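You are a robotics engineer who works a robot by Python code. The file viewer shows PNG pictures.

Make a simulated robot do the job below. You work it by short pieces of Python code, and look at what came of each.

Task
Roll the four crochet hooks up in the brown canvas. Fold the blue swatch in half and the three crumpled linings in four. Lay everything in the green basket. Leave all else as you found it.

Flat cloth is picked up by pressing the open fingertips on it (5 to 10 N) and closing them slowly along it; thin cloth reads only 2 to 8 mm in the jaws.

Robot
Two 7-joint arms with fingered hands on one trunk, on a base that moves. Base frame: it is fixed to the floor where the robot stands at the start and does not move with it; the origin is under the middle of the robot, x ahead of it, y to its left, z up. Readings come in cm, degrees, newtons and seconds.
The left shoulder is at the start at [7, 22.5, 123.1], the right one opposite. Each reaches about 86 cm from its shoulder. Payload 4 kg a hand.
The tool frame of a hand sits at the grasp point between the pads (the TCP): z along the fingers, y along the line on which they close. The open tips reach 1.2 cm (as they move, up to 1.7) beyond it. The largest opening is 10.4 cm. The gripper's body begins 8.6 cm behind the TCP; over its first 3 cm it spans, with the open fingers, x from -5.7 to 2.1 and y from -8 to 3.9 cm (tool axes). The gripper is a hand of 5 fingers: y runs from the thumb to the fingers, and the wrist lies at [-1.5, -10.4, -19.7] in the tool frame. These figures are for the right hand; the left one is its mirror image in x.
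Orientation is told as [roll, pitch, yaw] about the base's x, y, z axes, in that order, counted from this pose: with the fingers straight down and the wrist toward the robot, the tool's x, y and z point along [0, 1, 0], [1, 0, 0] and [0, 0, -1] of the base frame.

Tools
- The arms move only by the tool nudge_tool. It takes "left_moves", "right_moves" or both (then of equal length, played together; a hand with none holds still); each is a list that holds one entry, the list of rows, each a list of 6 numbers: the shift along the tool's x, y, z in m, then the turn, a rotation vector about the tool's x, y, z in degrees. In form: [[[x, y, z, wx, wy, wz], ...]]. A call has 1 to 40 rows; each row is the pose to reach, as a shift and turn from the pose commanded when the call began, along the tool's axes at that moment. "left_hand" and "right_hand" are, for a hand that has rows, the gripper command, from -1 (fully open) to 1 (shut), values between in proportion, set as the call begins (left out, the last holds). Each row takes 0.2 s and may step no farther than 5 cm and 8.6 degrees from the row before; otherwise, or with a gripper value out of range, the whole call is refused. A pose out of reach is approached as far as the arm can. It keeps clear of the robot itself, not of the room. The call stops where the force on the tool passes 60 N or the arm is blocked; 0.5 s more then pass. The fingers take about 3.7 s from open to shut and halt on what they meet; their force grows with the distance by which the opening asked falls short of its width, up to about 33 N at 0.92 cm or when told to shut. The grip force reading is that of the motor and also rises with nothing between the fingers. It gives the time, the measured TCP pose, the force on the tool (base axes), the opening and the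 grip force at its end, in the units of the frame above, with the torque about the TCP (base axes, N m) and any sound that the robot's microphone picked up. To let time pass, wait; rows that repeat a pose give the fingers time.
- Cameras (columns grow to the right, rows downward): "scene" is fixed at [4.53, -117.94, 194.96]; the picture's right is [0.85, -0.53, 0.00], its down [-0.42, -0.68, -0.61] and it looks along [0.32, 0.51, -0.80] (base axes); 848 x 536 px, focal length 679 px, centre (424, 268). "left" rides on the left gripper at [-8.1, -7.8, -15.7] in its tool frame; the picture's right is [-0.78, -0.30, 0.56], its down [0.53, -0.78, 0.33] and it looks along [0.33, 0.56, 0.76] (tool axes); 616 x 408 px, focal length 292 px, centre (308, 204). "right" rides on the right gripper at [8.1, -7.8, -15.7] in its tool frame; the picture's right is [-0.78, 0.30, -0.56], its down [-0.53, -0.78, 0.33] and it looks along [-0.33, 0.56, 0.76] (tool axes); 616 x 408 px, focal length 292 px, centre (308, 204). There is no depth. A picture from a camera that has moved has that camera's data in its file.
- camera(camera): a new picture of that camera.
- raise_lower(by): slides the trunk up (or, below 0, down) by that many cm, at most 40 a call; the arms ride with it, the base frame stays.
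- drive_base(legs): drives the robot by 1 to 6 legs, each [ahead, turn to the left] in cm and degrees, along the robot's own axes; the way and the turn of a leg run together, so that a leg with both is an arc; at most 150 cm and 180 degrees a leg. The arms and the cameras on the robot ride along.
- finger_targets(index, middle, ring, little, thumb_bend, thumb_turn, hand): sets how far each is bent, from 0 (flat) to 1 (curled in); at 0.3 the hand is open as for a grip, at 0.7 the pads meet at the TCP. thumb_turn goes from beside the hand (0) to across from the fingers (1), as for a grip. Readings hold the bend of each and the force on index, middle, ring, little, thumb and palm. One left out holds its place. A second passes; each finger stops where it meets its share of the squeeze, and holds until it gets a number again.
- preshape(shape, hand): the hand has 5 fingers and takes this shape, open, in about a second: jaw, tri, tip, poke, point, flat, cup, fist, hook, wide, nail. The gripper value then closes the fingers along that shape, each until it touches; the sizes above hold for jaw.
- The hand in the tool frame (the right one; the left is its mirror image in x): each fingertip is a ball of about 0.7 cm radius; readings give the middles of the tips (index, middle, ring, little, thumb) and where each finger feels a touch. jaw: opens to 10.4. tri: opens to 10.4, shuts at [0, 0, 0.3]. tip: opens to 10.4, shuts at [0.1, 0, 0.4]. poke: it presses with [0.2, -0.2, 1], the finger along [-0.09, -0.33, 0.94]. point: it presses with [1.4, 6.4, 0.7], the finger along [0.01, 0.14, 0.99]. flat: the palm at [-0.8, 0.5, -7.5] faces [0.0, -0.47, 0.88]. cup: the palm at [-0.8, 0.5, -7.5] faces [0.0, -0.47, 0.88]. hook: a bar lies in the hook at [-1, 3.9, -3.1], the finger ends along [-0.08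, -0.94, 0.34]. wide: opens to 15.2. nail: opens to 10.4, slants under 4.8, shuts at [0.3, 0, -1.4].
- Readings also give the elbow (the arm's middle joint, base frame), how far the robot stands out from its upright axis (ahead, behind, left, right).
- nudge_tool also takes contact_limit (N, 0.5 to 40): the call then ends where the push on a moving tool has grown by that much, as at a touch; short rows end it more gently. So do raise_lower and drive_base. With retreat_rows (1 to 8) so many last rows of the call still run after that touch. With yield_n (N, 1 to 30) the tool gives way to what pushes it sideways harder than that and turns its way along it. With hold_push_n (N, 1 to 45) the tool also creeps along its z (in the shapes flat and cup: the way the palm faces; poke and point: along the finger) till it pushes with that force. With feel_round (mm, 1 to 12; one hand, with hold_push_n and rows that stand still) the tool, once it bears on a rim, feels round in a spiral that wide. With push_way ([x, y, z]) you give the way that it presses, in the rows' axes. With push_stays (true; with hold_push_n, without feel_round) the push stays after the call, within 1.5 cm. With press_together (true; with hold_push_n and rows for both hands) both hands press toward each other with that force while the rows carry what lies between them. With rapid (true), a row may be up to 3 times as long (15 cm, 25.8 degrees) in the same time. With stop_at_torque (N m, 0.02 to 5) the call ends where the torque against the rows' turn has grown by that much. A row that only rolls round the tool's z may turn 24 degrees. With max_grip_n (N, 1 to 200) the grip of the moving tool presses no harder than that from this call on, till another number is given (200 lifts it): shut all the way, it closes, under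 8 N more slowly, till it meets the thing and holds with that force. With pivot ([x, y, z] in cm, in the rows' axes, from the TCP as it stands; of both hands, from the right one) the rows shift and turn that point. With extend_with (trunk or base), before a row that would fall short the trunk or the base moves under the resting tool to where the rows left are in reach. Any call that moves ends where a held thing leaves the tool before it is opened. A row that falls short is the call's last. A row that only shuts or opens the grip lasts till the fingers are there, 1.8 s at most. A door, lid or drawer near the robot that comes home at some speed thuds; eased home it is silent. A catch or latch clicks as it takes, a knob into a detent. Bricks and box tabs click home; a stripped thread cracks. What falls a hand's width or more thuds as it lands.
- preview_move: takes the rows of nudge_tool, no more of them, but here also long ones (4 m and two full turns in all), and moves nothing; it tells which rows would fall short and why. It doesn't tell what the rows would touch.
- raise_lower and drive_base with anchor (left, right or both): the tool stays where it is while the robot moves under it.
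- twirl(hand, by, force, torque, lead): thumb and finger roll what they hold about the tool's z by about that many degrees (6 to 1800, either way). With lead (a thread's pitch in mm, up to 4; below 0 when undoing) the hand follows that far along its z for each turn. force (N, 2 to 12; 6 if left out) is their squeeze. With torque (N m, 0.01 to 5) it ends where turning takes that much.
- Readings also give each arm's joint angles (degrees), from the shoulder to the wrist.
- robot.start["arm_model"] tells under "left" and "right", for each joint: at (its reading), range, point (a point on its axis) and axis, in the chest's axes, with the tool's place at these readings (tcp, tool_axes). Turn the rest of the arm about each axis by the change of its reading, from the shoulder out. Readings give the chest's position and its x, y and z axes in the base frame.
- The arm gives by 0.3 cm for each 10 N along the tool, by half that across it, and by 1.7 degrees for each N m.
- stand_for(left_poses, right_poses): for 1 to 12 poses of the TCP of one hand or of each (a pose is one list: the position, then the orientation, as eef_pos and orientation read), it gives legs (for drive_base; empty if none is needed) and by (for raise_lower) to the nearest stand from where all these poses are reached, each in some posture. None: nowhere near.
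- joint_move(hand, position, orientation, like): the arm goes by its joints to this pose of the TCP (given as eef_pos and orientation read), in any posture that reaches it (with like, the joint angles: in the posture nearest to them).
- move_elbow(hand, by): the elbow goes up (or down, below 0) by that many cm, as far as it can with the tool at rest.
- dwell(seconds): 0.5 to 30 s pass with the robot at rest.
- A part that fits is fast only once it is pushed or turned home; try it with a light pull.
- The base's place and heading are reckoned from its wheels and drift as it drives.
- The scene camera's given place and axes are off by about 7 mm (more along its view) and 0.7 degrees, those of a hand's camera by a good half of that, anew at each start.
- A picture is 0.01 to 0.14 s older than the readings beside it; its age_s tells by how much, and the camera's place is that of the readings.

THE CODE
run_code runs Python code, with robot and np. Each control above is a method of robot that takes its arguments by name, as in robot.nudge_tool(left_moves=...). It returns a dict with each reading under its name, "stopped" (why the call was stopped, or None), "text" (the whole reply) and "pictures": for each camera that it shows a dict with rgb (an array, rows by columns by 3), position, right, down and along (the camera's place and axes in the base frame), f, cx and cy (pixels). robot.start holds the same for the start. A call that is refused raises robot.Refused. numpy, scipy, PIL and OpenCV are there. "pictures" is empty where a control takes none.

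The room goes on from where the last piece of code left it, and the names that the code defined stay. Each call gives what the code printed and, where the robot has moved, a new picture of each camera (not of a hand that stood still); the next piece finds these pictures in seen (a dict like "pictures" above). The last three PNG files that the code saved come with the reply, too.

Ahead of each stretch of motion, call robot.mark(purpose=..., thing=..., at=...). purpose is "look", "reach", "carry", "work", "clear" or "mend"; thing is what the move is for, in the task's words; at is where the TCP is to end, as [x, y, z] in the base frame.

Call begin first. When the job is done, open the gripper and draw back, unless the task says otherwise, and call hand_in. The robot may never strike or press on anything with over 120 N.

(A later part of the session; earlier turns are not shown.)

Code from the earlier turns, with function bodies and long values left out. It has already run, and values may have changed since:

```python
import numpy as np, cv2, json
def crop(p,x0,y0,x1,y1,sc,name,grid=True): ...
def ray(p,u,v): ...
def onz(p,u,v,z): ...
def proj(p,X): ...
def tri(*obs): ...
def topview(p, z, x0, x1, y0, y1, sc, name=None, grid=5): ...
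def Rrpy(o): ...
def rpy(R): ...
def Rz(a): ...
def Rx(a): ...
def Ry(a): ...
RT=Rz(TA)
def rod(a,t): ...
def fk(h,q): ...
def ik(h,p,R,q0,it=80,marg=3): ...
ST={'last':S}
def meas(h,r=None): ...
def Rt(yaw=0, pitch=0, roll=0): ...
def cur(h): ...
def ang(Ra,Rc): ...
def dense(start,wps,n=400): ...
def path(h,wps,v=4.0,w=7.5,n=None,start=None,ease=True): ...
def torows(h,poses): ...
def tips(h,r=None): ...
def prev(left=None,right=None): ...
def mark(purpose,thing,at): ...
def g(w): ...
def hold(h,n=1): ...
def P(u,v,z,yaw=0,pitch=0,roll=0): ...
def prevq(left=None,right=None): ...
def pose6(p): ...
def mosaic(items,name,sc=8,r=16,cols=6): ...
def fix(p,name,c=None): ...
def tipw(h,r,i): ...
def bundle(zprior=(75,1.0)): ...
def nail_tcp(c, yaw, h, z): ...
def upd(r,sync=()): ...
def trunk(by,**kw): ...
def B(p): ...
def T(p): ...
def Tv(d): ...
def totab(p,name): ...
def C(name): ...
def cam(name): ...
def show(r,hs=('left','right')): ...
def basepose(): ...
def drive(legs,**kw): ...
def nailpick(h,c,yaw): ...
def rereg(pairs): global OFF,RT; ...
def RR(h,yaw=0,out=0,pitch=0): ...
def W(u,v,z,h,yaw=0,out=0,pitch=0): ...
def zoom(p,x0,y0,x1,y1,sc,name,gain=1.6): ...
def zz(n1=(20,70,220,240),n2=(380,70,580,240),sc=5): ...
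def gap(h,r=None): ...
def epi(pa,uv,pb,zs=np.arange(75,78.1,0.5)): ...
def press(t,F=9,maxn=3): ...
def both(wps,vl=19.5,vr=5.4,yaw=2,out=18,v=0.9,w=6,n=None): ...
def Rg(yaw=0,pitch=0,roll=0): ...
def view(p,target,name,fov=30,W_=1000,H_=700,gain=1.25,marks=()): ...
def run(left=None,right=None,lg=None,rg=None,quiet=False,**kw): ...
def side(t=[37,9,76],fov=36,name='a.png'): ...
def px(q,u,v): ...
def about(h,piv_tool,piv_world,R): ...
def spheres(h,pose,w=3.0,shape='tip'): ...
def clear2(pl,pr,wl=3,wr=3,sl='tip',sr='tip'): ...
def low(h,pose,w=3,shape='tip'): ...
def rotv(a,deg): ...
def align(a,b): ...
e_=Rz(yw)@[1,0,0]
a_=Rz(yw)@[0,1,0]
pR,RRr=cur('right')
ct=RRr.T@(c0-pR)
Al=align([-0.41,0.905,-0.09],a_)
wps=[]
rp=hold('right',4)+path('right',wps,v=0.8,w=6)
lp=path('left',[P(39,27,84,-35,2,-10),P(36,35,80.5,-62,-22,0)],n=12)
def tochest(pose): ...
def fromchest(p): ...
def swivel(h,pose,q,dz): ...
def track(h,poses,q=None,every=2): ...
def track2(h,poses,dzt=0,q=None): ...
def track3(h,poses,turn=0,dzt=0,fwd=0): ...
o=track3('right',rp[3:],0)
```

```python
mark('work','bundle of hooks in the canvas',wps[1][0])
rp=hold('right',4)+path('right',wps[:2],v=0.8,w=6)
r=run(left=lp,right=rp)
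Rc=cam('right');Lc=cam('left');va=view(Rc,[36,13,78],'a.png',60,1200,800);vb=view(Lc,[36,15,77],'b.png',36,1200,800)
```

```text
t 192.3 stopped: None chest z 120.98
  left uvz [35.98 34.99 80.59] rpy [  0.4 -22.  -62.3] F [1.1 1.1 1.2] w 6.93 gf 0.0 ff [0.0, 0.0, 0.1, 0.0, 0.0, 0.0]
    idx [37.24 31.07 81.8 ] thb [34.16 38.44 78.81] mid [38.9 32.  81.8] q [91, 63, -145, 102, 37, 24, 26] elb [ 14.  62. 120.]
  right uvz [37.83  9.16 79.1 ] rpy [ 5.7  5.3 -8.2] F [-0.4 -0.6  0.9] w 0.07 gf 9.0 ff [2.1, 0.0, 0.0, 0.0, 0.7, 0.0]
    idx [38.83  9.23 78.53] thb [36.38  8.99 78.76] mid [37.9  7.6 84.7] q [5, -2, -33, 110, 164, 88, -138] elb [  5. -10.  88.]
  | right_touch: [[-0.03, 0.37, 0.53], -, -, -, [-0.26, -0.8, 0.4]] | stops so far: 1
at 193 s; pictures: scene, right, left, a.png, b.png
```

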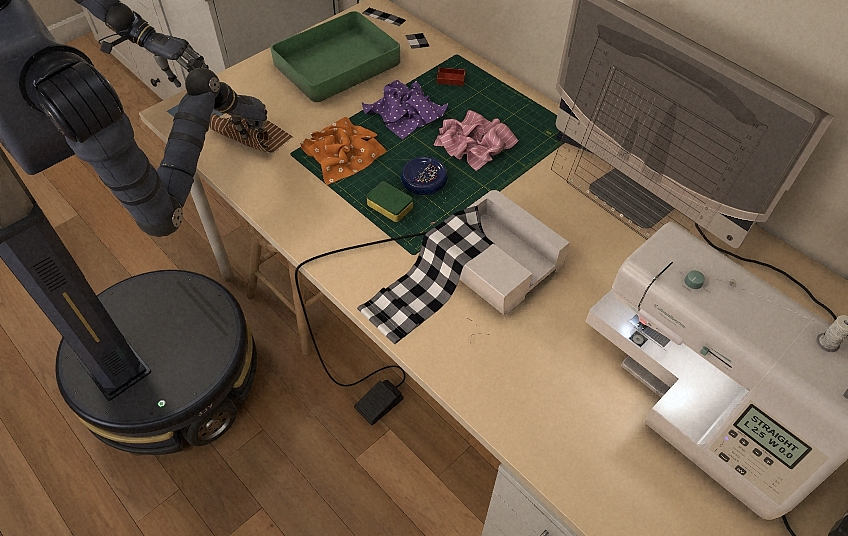

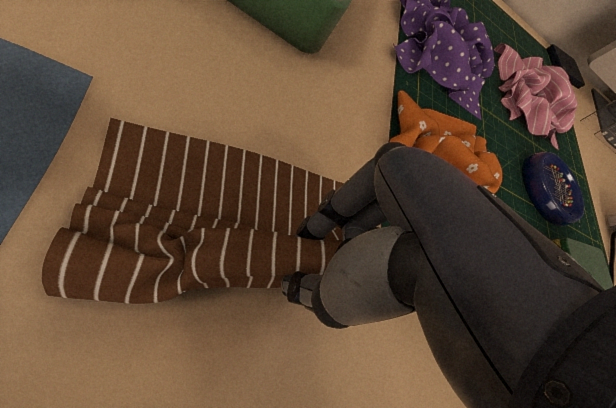

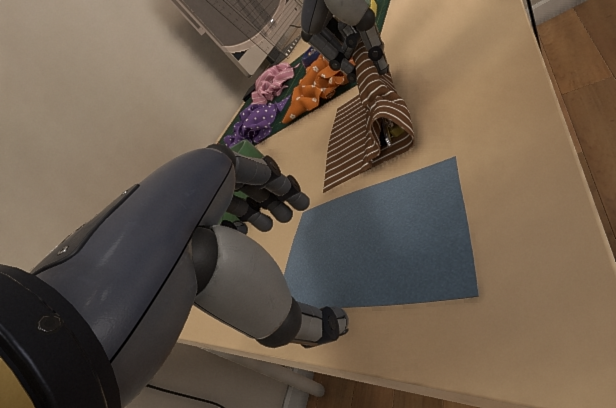

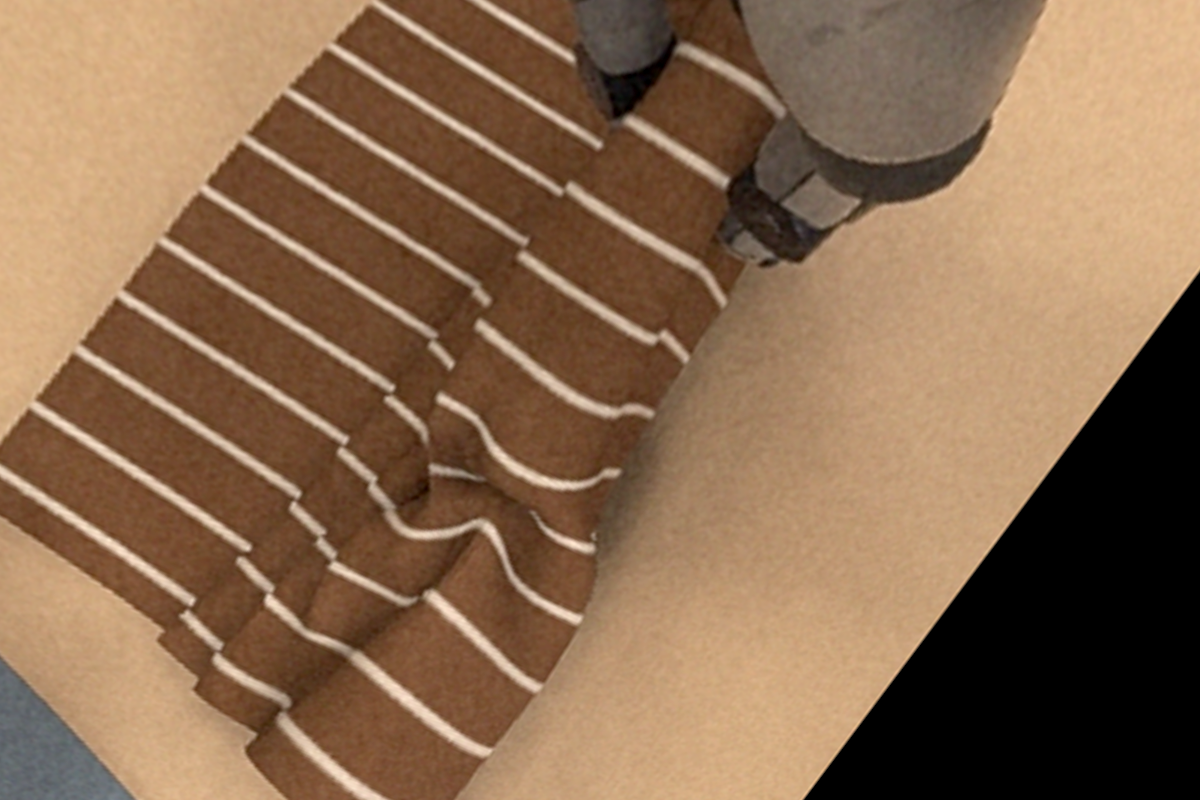

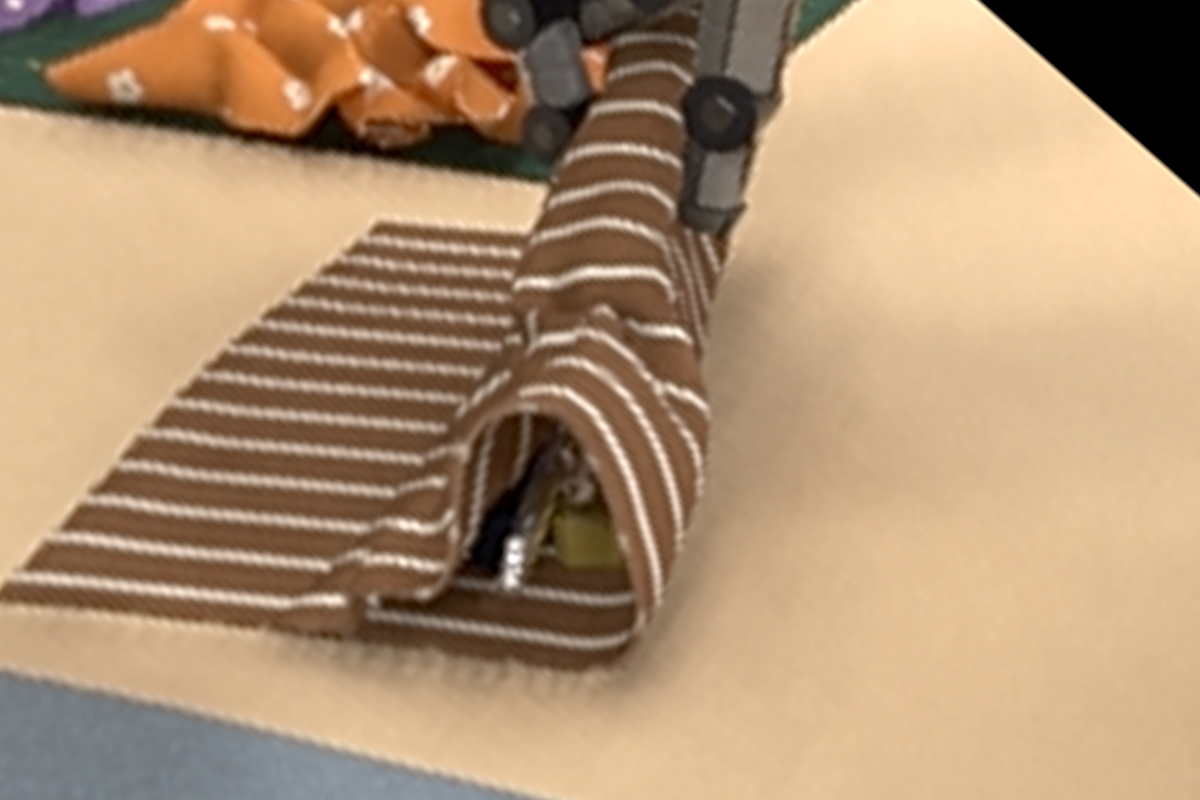

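```python
def sa(p): return np.array([p@e_,p@a_,p[2]]).round(2)
for n,(u,v,z) in dict(Y=(592,540,75.75),B=(492,548,75.75),tip=(513,585,75.4),hemL=(352,610,75.6),rearL=(640,630,75.3),farL=(0,592,75.15),farR=(378,224,75.15)).items(): print(n,sa(onz(vb,u,v,z)))
print('loop top L',tri((vb,525,405),(Rc,44,262)),'clamp',sa((tips('right')[0]+tips('right')[4])/2))
topview(Rc,77,26,50,0,28,30,'a.png',5)
```

```text
Y [38.25  8.12 75.75]
B [39.89  8.7  75.75]
tip [39.4   9.25 75.4 ]
hemL [41.74 10.8  75.6 ]
rearL [37.08 10.08 75.3 ]
farL [48.06 10.68 75.15]
farR [46.87 -7.73 75.15]
loop top L (array([34.19, 20.55, 79.67]), [0.37, 0.37]) clamp [38.68 -0.93 78.64]
at 193 s; pictures: a.png
```

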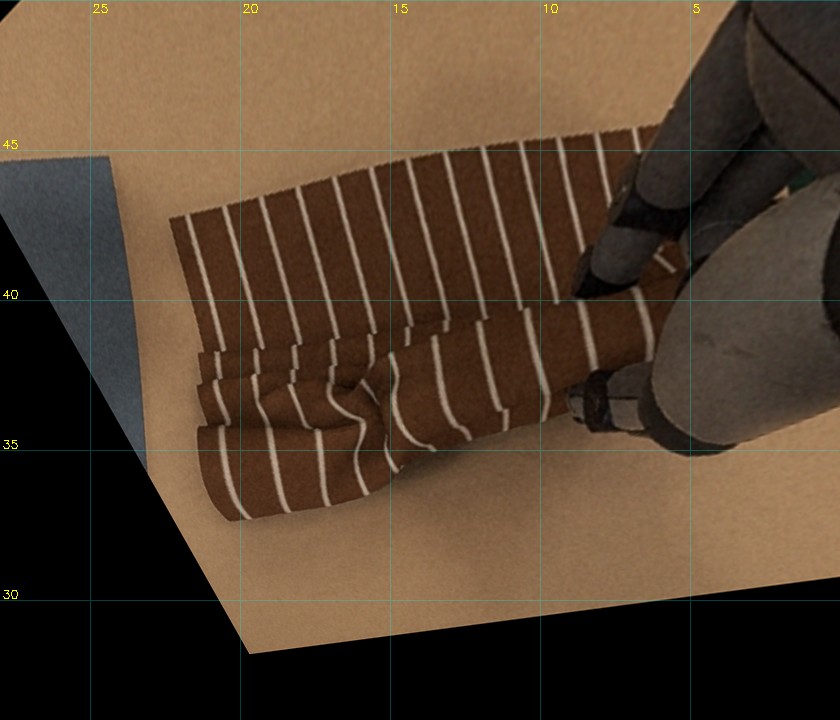

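```python
pR,RRr=cur('right');c1=pR+RRr@ct
w2=[]
for ds,z,th,yy in[(1.0,79.1,4,-4),(2.4,78.7,7,-8),(3.0,77.7,8,-10)]:
    c=c1+e_*ds;c[2]=z;w2.append(about('right',ct,c,Rz(yy)@rotv(a_,th)@RRr))
rp=path('right',w2,v=0.6,w=4)
a=robot.preview_move(right_moves=[torows('right',rp)])['text'];print(a)
if 'every row' in a:
    mark('work','bundle of hooks in the canvas',w2[-1][0]);r=run(right=rp)
    Rc=cam('right');Lc=cam('left');topview(Rc,77,26,50,0,28,30,'a.png',5);vb=view(Lc,[38,15,77],'b.png',36,1200,800)
```

```text
every row is in reach
right fingertips at the last pose, as now bent (base frame): [[39.5, 17.8, 77.4], [39.5, 16.4, 83.8], [39.2, 14.8, 84.5], [39.0, 13.6, 85.0], [37.1, 17.4, 78.0]]
t 194.5 stopped: None chest z 121.03
  right uvz [40.68  9.93 78.11] rpy [  2.6  12.5 -18.3] F [-0.2 -1.3  1.2] w 0.07 gf 9.1 ff [2.4, 0.0, 0.0, 0.0, 0.9, 0.0]
    idx [41.58  9.82 77.41] thb [39.16 10.1  78.03] mid [41.3  8.4 83.7] q [14, -6, -31, 97, 164, 95, -131] elb [10. -7. 90.]
  | right_touch: [[0.0, 0.47, 0.49], -, -, -, [-0.21, -0.78, 0.46]] | stops so far: 1
at 195 s; pictures: scene, right, a.png, b.png
```

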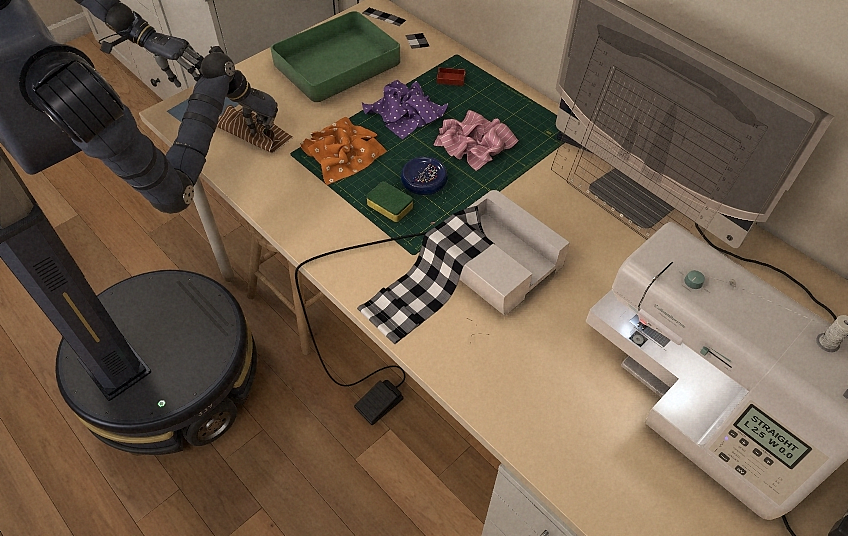

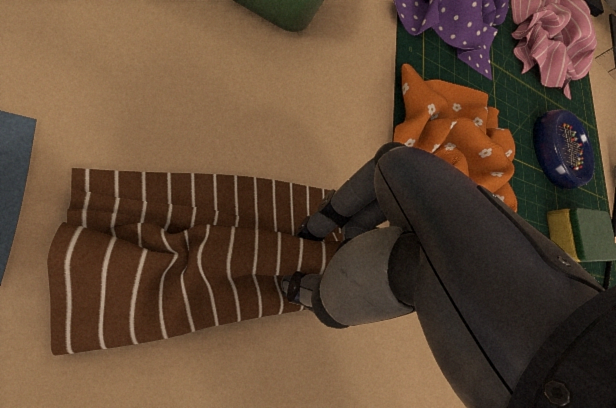

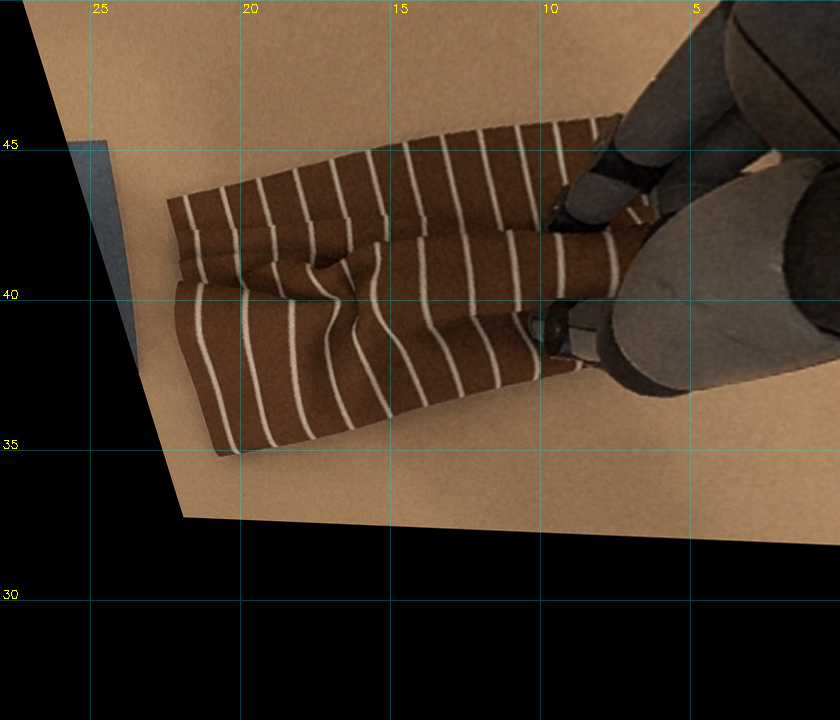

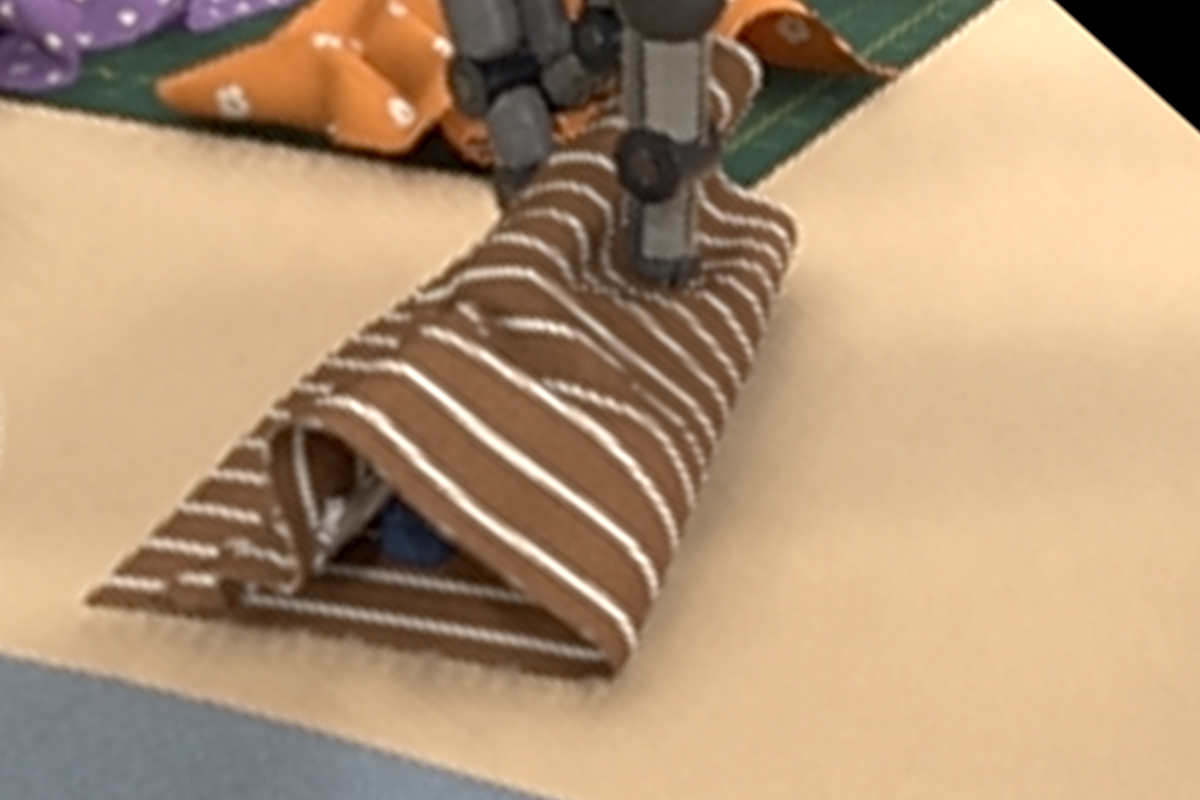

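```python
pR,RRr=cur('right');c1=pR+RRr@ct
w2=[]
for ds,z,th,yy in[(-1.2,78.5,-6,4),(-3.2,78.4,-22,9),(-5.0,77.6,-38,10),(-5.8,76.85,-46,10)]:
    c=c1+e_*ds;c[2]=z;w2.append(about('right',ct,c,rotv(a_,th)@Rz(yy)@RRr))
rp=path('right',w2,v=0.8,w=6);print([low('right',p,1) for p in w2],rpy(w2[-1][1]),sa(w2[-1][0]))
a=robot.preview_move(right_moves=[torows('right',rp)])['text'];print(a)
if 'every row' in a:
    mark('mend','brown canvas',w2[-1][0]);r=run(right=rp)
    Rc=cam('right');Lc=cam('left');topview(Rc,76.5,24,50,0,28,30,'a.png',5);vb=view(Lc,[36,15,77],'b.png',36,1200,800)
```

```text
[77.58, 77.46, 76.42, 75.55] [ 21.70936394 -29.54830136 -11.51745741] [35.78 -0.95 77.33]
every row is in reach
right fingertips at the last pose, as now bent (base frame): [[34.1, 15.4, 77.5], [30.4, 12.0, 81.7], [30.1, 10.2, 81.7], [29.9, 8.9, 81.6], [32.1, 14.8, 76.2]]
t 199.4 stopped: None chest z 121.0
  right uvz [34.74  8.37 77.36] rpy [ 21.9 -29.6 -11.8] F [ 0.7  0.7 -2. ] w 0.04 gf 8.5 ff [1.6, 0.0, 0.1, 0.0, 0.9, 0.1]
    idx [35.76  8.54 77.49] thb [33.67  8.29 76.12] mid [31.4  6.  81.7] q [-14, 15, -43, 111, 121, 44, -93] elb [ -6. -19.  89.]
  | right_touch: [[0.04, 0.22, 0.54], -, -, -, [-0.32, -0.79, 0.38]] | stops so far: 1
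at 200 s; pictures: scene, right, a.png, b.png
```

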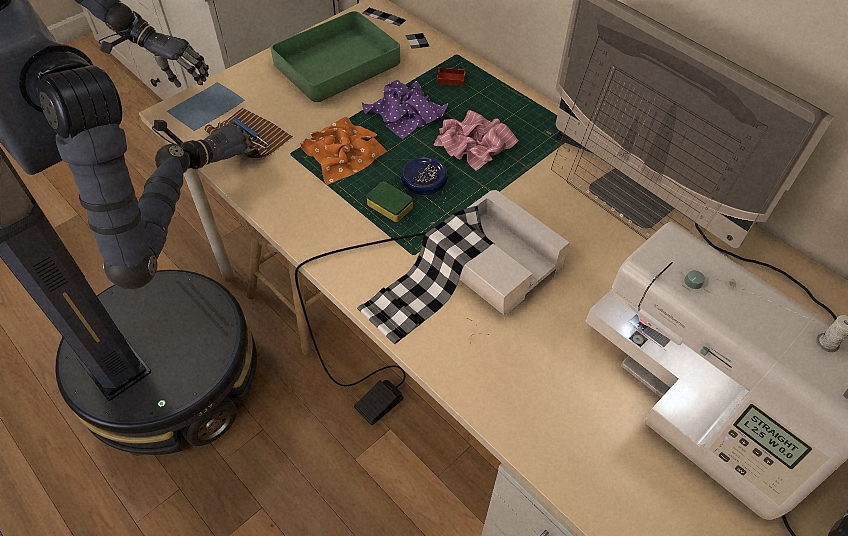

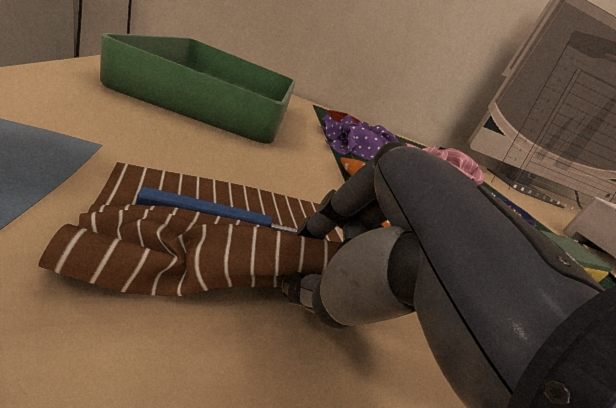

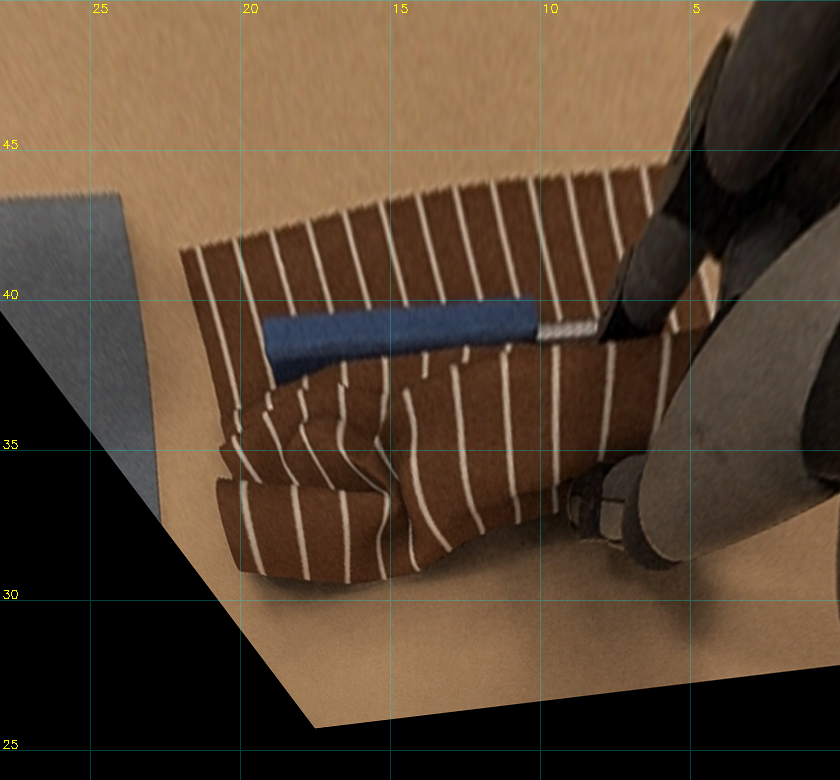

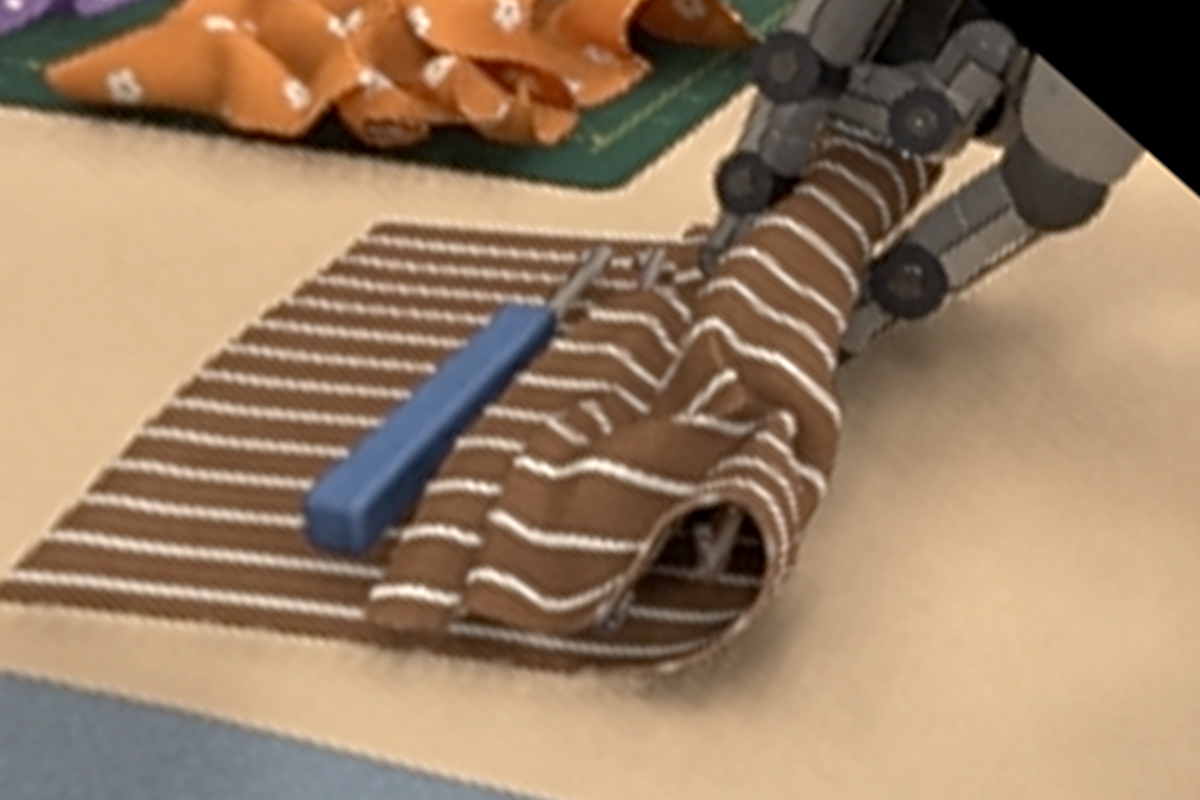

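```python
pR,RRr=cur('right')
op=[(pR+np.array([-0.1,0,0.22])*k,RRr) for k in(1,2,3,4)]
rw=[(op[-1][0]-RRr[:,2]*3.5+[-0.5,-0.5,0],RRr),P(33,-2,83,25,-28,10),P(36,-9,81,72,-22,0)]
rp=op+path('right',rw,start=op[-1],v=2.2,w=7)
track('right',rp,every=4);prevq(right=rp)
mark('clear','brown canvas',rw[-1][0])
r=run(right=rp,rg=g(3.6),max_grip_n=20)
Rc=cam('right');Lc=cam('left');va=view(Rc,[36,11,76],'a.png',40,1200,800);vb=view(Lc,[36,15,76],'b.png',36,1200,800)
```

```text
0 [-14  15 -43 111 122  45 -93] err 0.0 elb(chest) [  0. -30. -32.] wr [ 22.  -8. -33.]
4 [-15  16 -43 114 122  46 -95] err 0.0 elb(chest) [ -0. -30. -31.] wr [ 22.  -8. -32.]
8 [ -14   36  -42  128  142   41 -106] err 0.0 elb(chest) [  2. -41. -27.] wr [ 21. -17. -28.]
12 [   6   66  -52  125  161   15 -106] err 0.0 elb(chest) [ 10. -52. -14.] wr [ 27. -29. -26.]
16 [  47   72  -89  108  155  -17 -101] err 0.0 elb(chest) [ 16. -53.  -8.] wr [ 36. -36. -25.]
18 [  51   70  -91  103  151  -25 -101] err 0.0 elb(chest) [ 17. -53.  -8.] wr [ 38. -37. -26.]
every row is in reach
t 203.8 stopped: None chest z 120.92
  right uvz [35.99 -9.05 81.01] rpy [  0.1 -22.   72. ] F [ 0.8  0.3 -2.2] w 3.81 gf 0.0 ff [0.1, 0.0, 0.1, 0.0, 0.1, 0.0]
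    idx [36.8  -6.61 81.59] thb [ 35.22 -11.18  79.76] mid [ 36.2 -11.4  85.3] q [43, 70, -81, 103, 143, -27, -94] elb [ 11. -42. 111.]
  | stops so far: 1
at 204 s; pictures: scene, right, a.png, b.png
```

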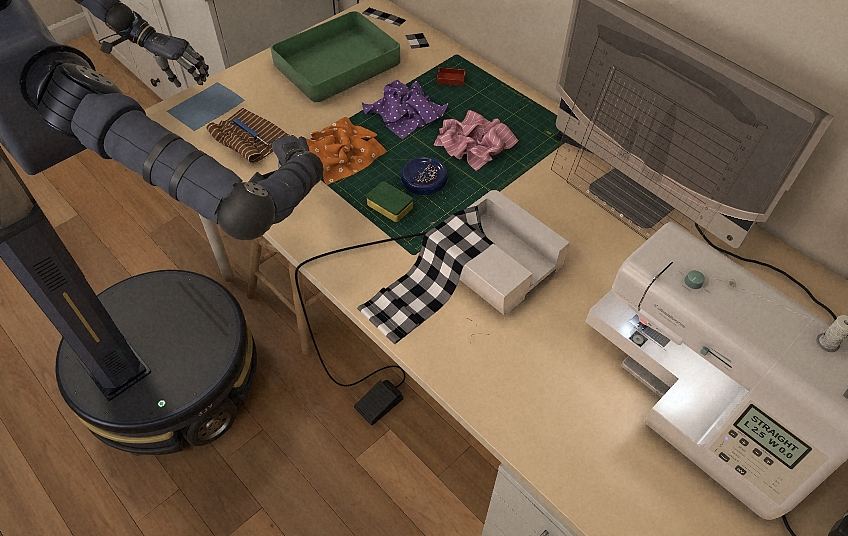

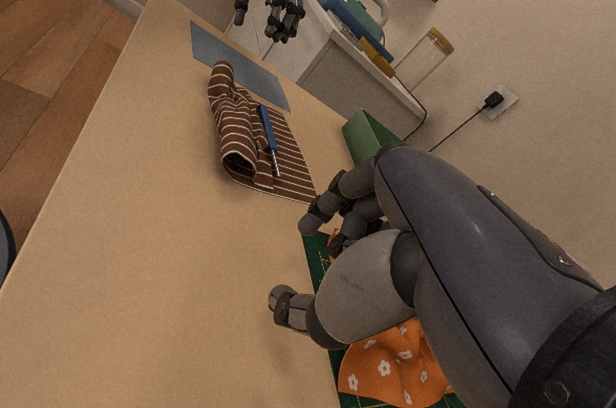

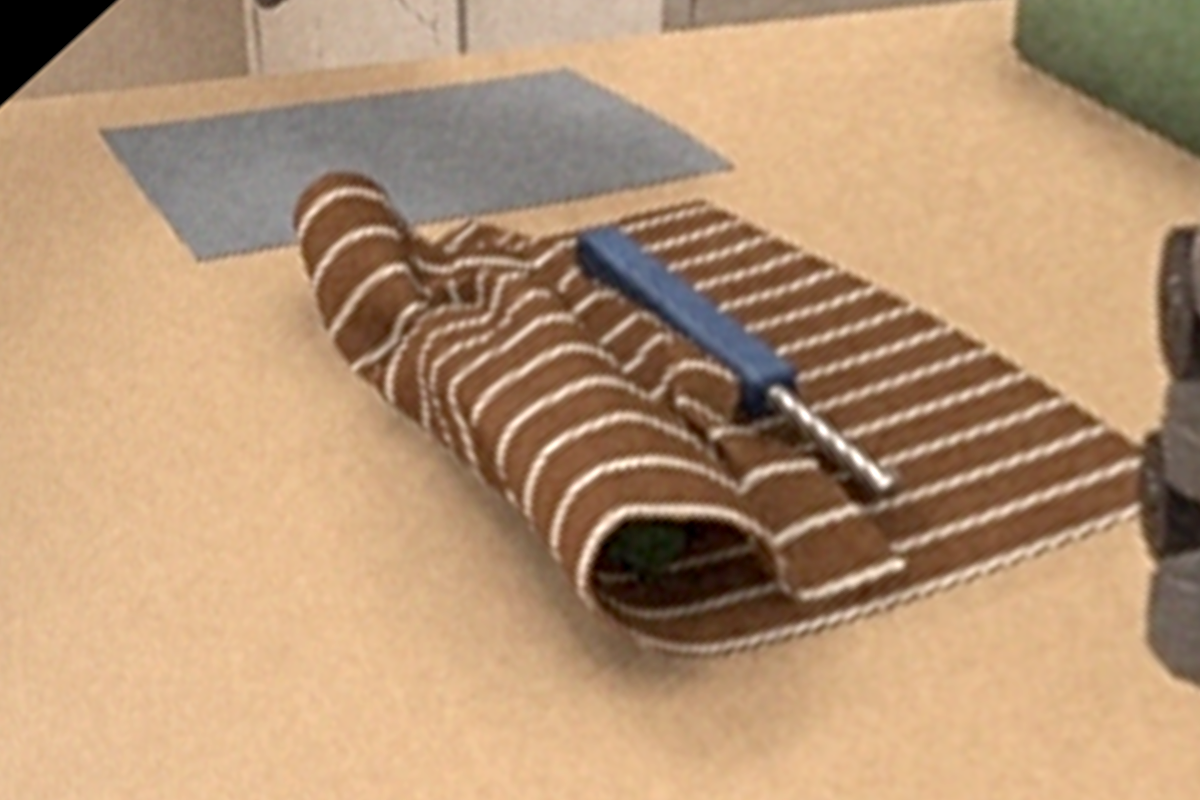

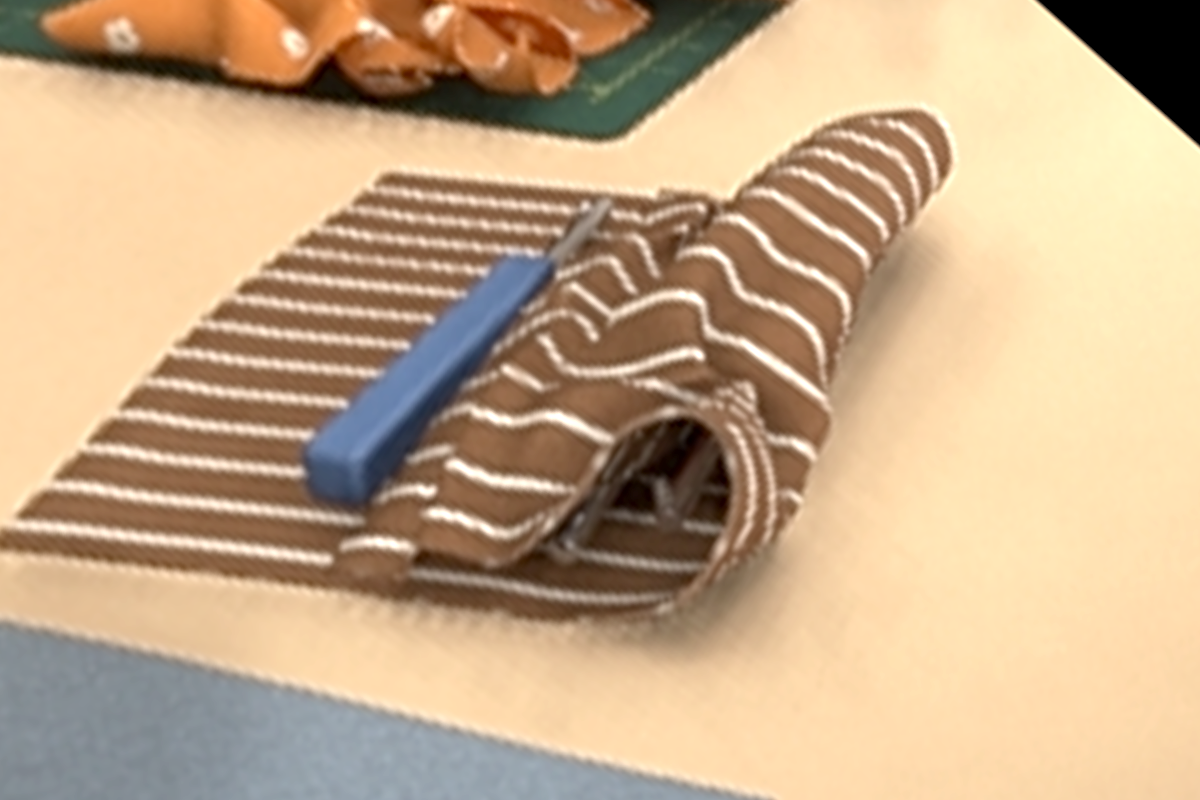

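```python
print('B root',tri((va,775,392),(vb,548,262)),'B tip',tri((va,885,487),(vb,606,202)),'B end top',tri((va,600,235),(vb,335,455)))
print('G end',onz(va,645,545,76.2).round(1))
mark('reach','yellow crochet hook under the flap',[37.5,14,81])
lp=path('left',[P(37.5,25,83,-30,-6,-3),P(37.3,15.5,82,8,0,0)],v=3,w=7.5)
track('left',lp,every=4)
r=run(left=lp,lg=g(3.0),max_grip_n=20)
Lc=cam('left');topview(Lc,76.3,26,50,-2,26,35,'a.png',5);view(Lc,[37,11,76],'b.png',50,1200,800);view(cam('scene'),[37,12,76],'c.png',9)
```

```text
B root (array([39.65,  9.9 , 76.12]), [0.04, 0.04]) B tip (array([40.14,  5.83, 75.94]), [0.09, 0.09]) B end top (array([39.04, 19.32, 76.27]), [0.01, 0.01])
G end [34.7  5.  76.2]
0 [  91   63 -143  104   39   21   26] err 0.0 elb(chest) [23. 51. -1.] wr [ 37.  38. -26.]
4 [ 49  61 -83 120  30 -35  44] err 0.0 elb(chest) [ 21.  50. -11.] wr [ 36.  25. -20.]
8 [ 44  37 -78 121  14 -79  73] err 0.0 elb(chest) [ 26.  41. -19.] wr [ 34.  11. -19.]
11 [ 43  25 -77 115  10 -96  83] err 0.0 elb(chest) [ 28.  34. -22.] wr [ 34.   4. -19.]
t 206.7 stopped: None chest z 120.93
  left uvz [37.24 15.44 82.1 ] rpy [ 0.  -0.3  8. ] F [1.2 1.5 0.1] w 3.08 gf 0.0 ff [0.1, 0.1, 0.1, 0.2, 0.0, 0.1]
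    idx [39.53 15.17 81.71] thb [34.93 15.15 81.88] mid [39.2 16.9 81.7] q [44, 25, -79, 115, 11, -96, 85] elb [21. 46. 99.]
  | stops so far: 1
at 207 s; pictures: scene, left, a.png, b.png, c.png
```

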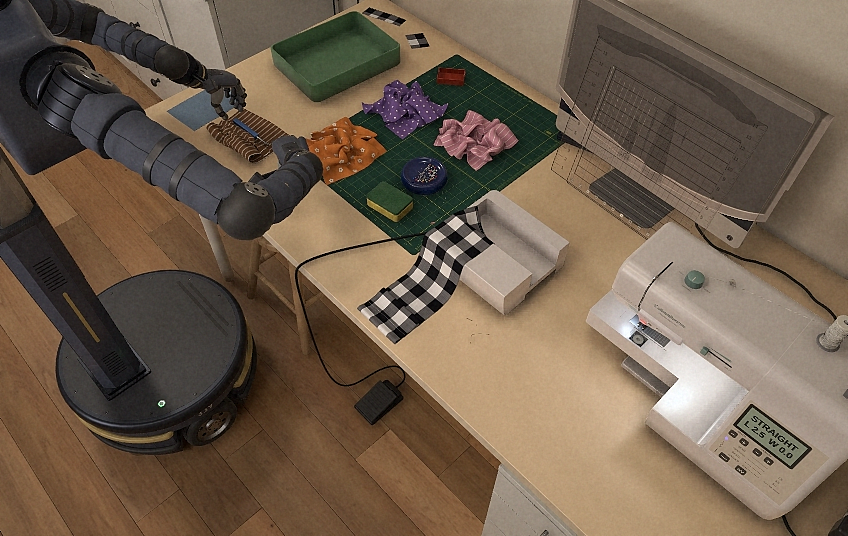

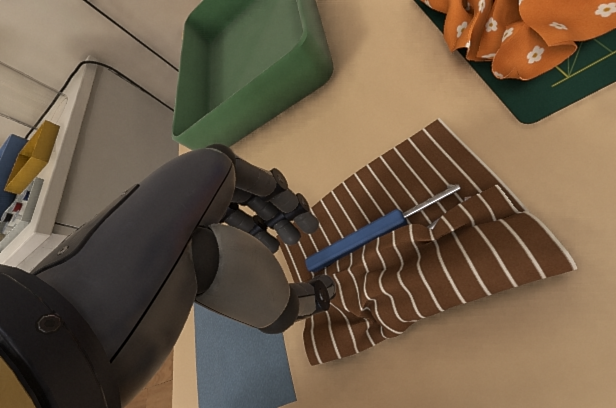

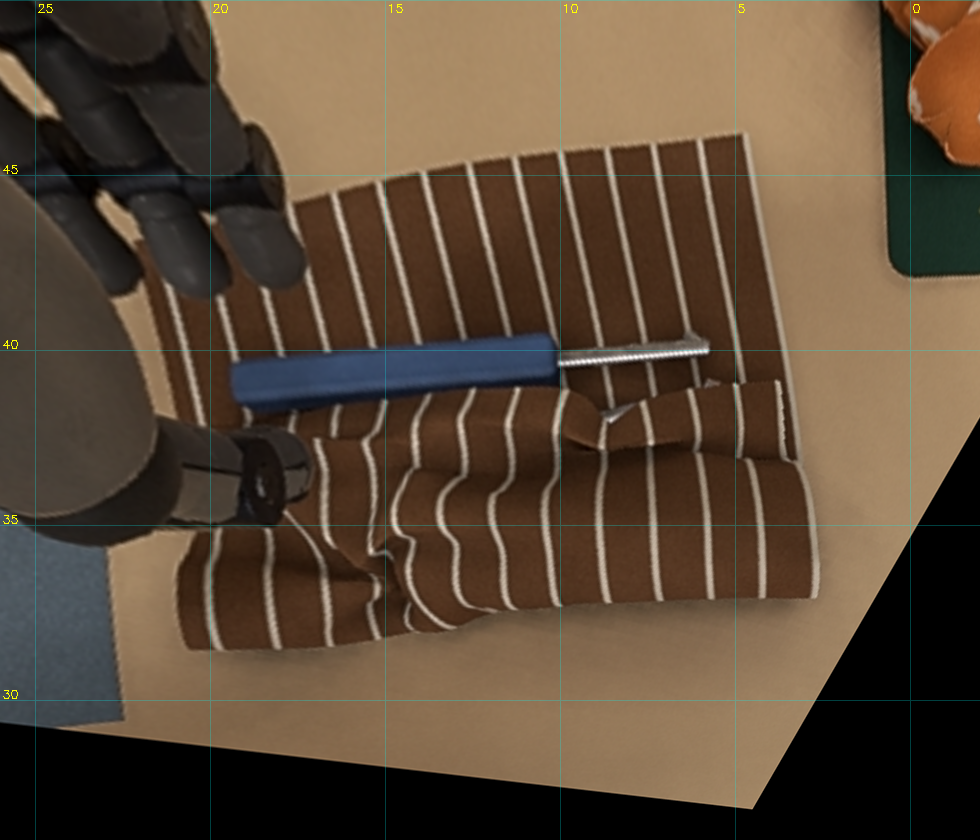

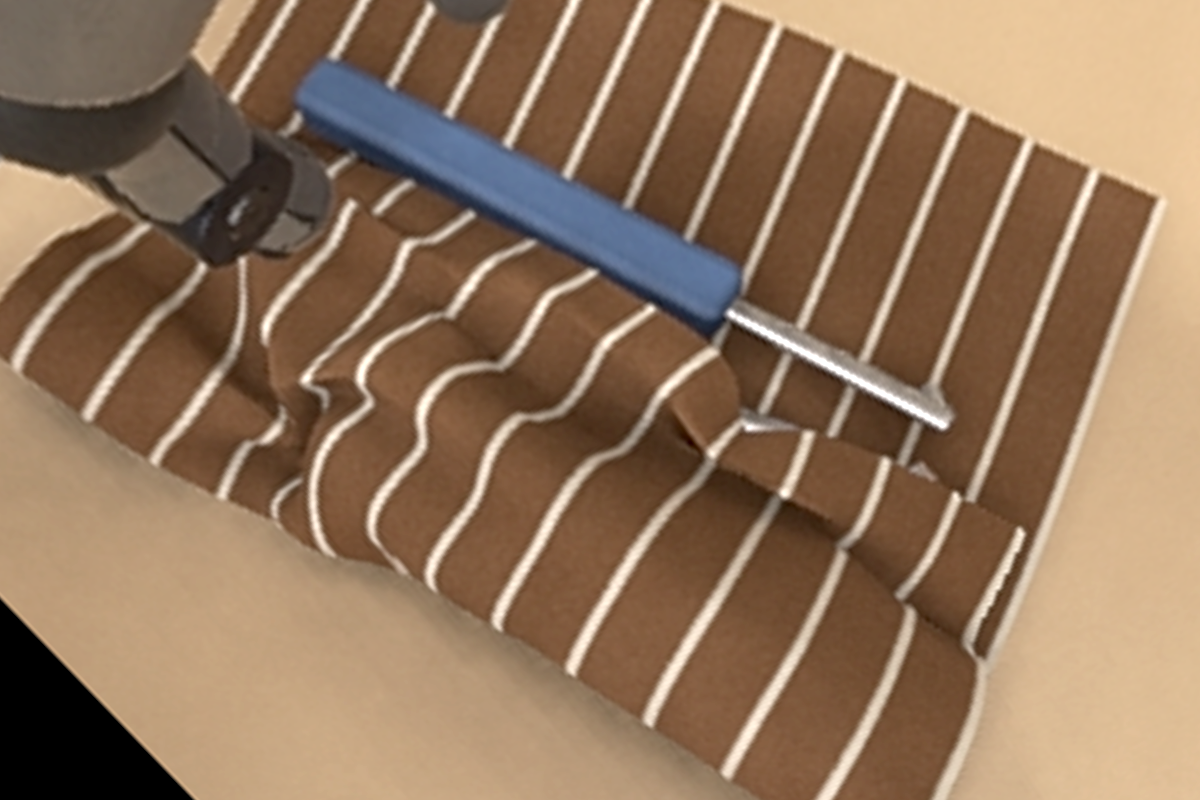

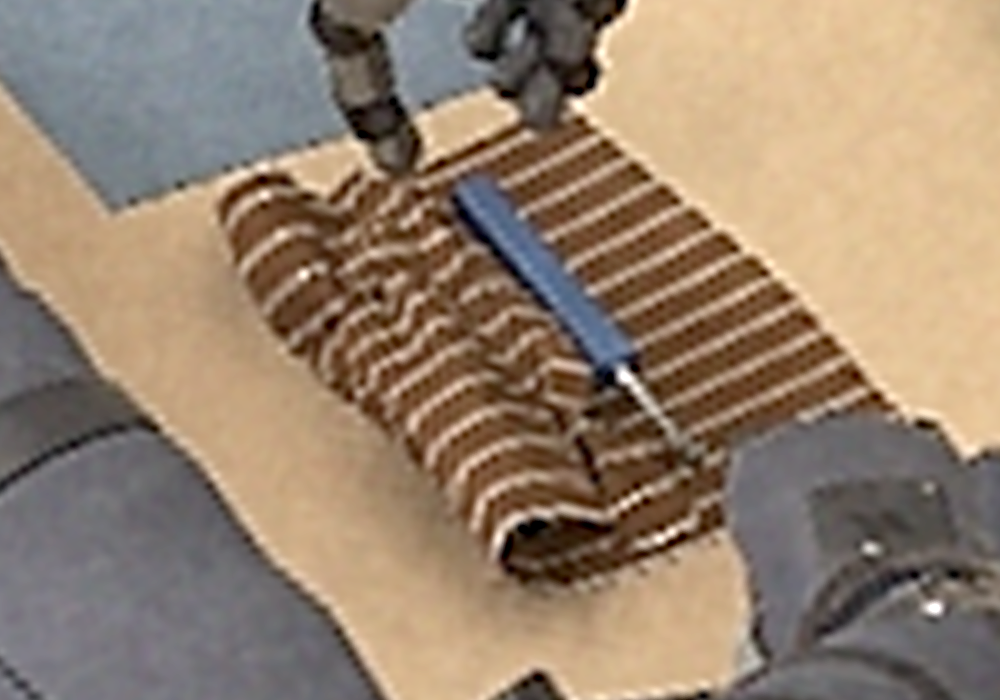

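```python
yw=12;e_=Rz(yw)@[1,0,0];a_=Rz(yw)@[0,1,0]
RP=Rt(72,-8,0);pin=about('right',[0,0,0.35],[44.3,9.3,76.0],RP)
RLp=Rt(yw-3,2,0);fL=[1.1,5.85,0.38]
push0=about('left',fL,[41.45,14.4,76.22],RLp);print(push0[0],clear2(push0,pin,10.3,0,'jaw'),low('right',pin,0))
lp=path('left',[(push0[0]+[0,0,3.5],RLp),(push0[0]+[0,0,0.8],RLp)],n=13)
rp=path('right',[P(41,0,81,72,-14,0),(pin[0]+[0,-1,2.5],RP),(pin[0]+[0,0,0.4],RP)],n=13)
print(min(clear2(a,b,10.3,2,'jaw')[0] for a,b in zip(lp,rp)));prevq(left=lp,right=rp)
mark('reach','far edge of the brown canvas',pin[0])
r=run(left=lp,right=rp,lg=-1,rg=1,max_grip_n=20)
r=press({'right':pin},5)
Lc=cam('left');topview(Lc,76.0,26,50,-2,26,35,'a.png',5);Rc=cam('right');view(Rc,[38,13,76],'b.png',60,1200,800)
```

```text
[35.86071944 12.40103329 76.80393057] (-1.8, [29.0, 3.0, 94.0]) 75.0
-1.9
every row is in reach
t 209.8 stopped: None chest z 120.97
  left uvz [35.86 12.37 77.62] rpy [0.2 1.7 9. ] F [0.5 0.2 3.1] w 9.79 gf 0.1 ff [0.1, 0.0, 0.0, 0.0, 0.0, 0.0]
    idx [41.54 12.66 77.06] thb [29.88 11.45 77.6 ] mid [41.5 14.4 77. ] q [41, 19, -82, 107, 8, -94, 88] elb [20. 43. 97.]
  right uvz [44.25  9.3  76.75] rpy [ 0.  -8.1 72.2] F [0.1 0.4 0.8] w 0.0 gf 2.7 ff [0.1, 0.0, 0.0, 0.0, 0.1, 0.1]
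    idx [44.11  9.73 76.39] thb [44.08  8.65 76.33] mid [44.8  8.  82. ] q [75, 30, -117, 86, 101, -12, -29] elb [ 29. -26. 113.]
  | stops so far: 1
t 211.2 stopped: None chest z 120.97
  right uvz [44.24  9.34 76.26] rpy [-0.  -8.2 72.2] F [-1.1 -1.3  4. ] w 0.0 gf 19.7 ff [0.1, 0.0, 0.0, 0.0, 0.0, 0.0]
    idx [44.06  9.64 75.95] thb [44.37  8.89 75.99] mid [44.8  8.  81.9] q [74, 30, -116, 86, 102, -12, -30] elb [ 29. -26. 112.]
  | stops so far: 1
at 212 s; pictures: scene, right, left, a.png, b.png
```

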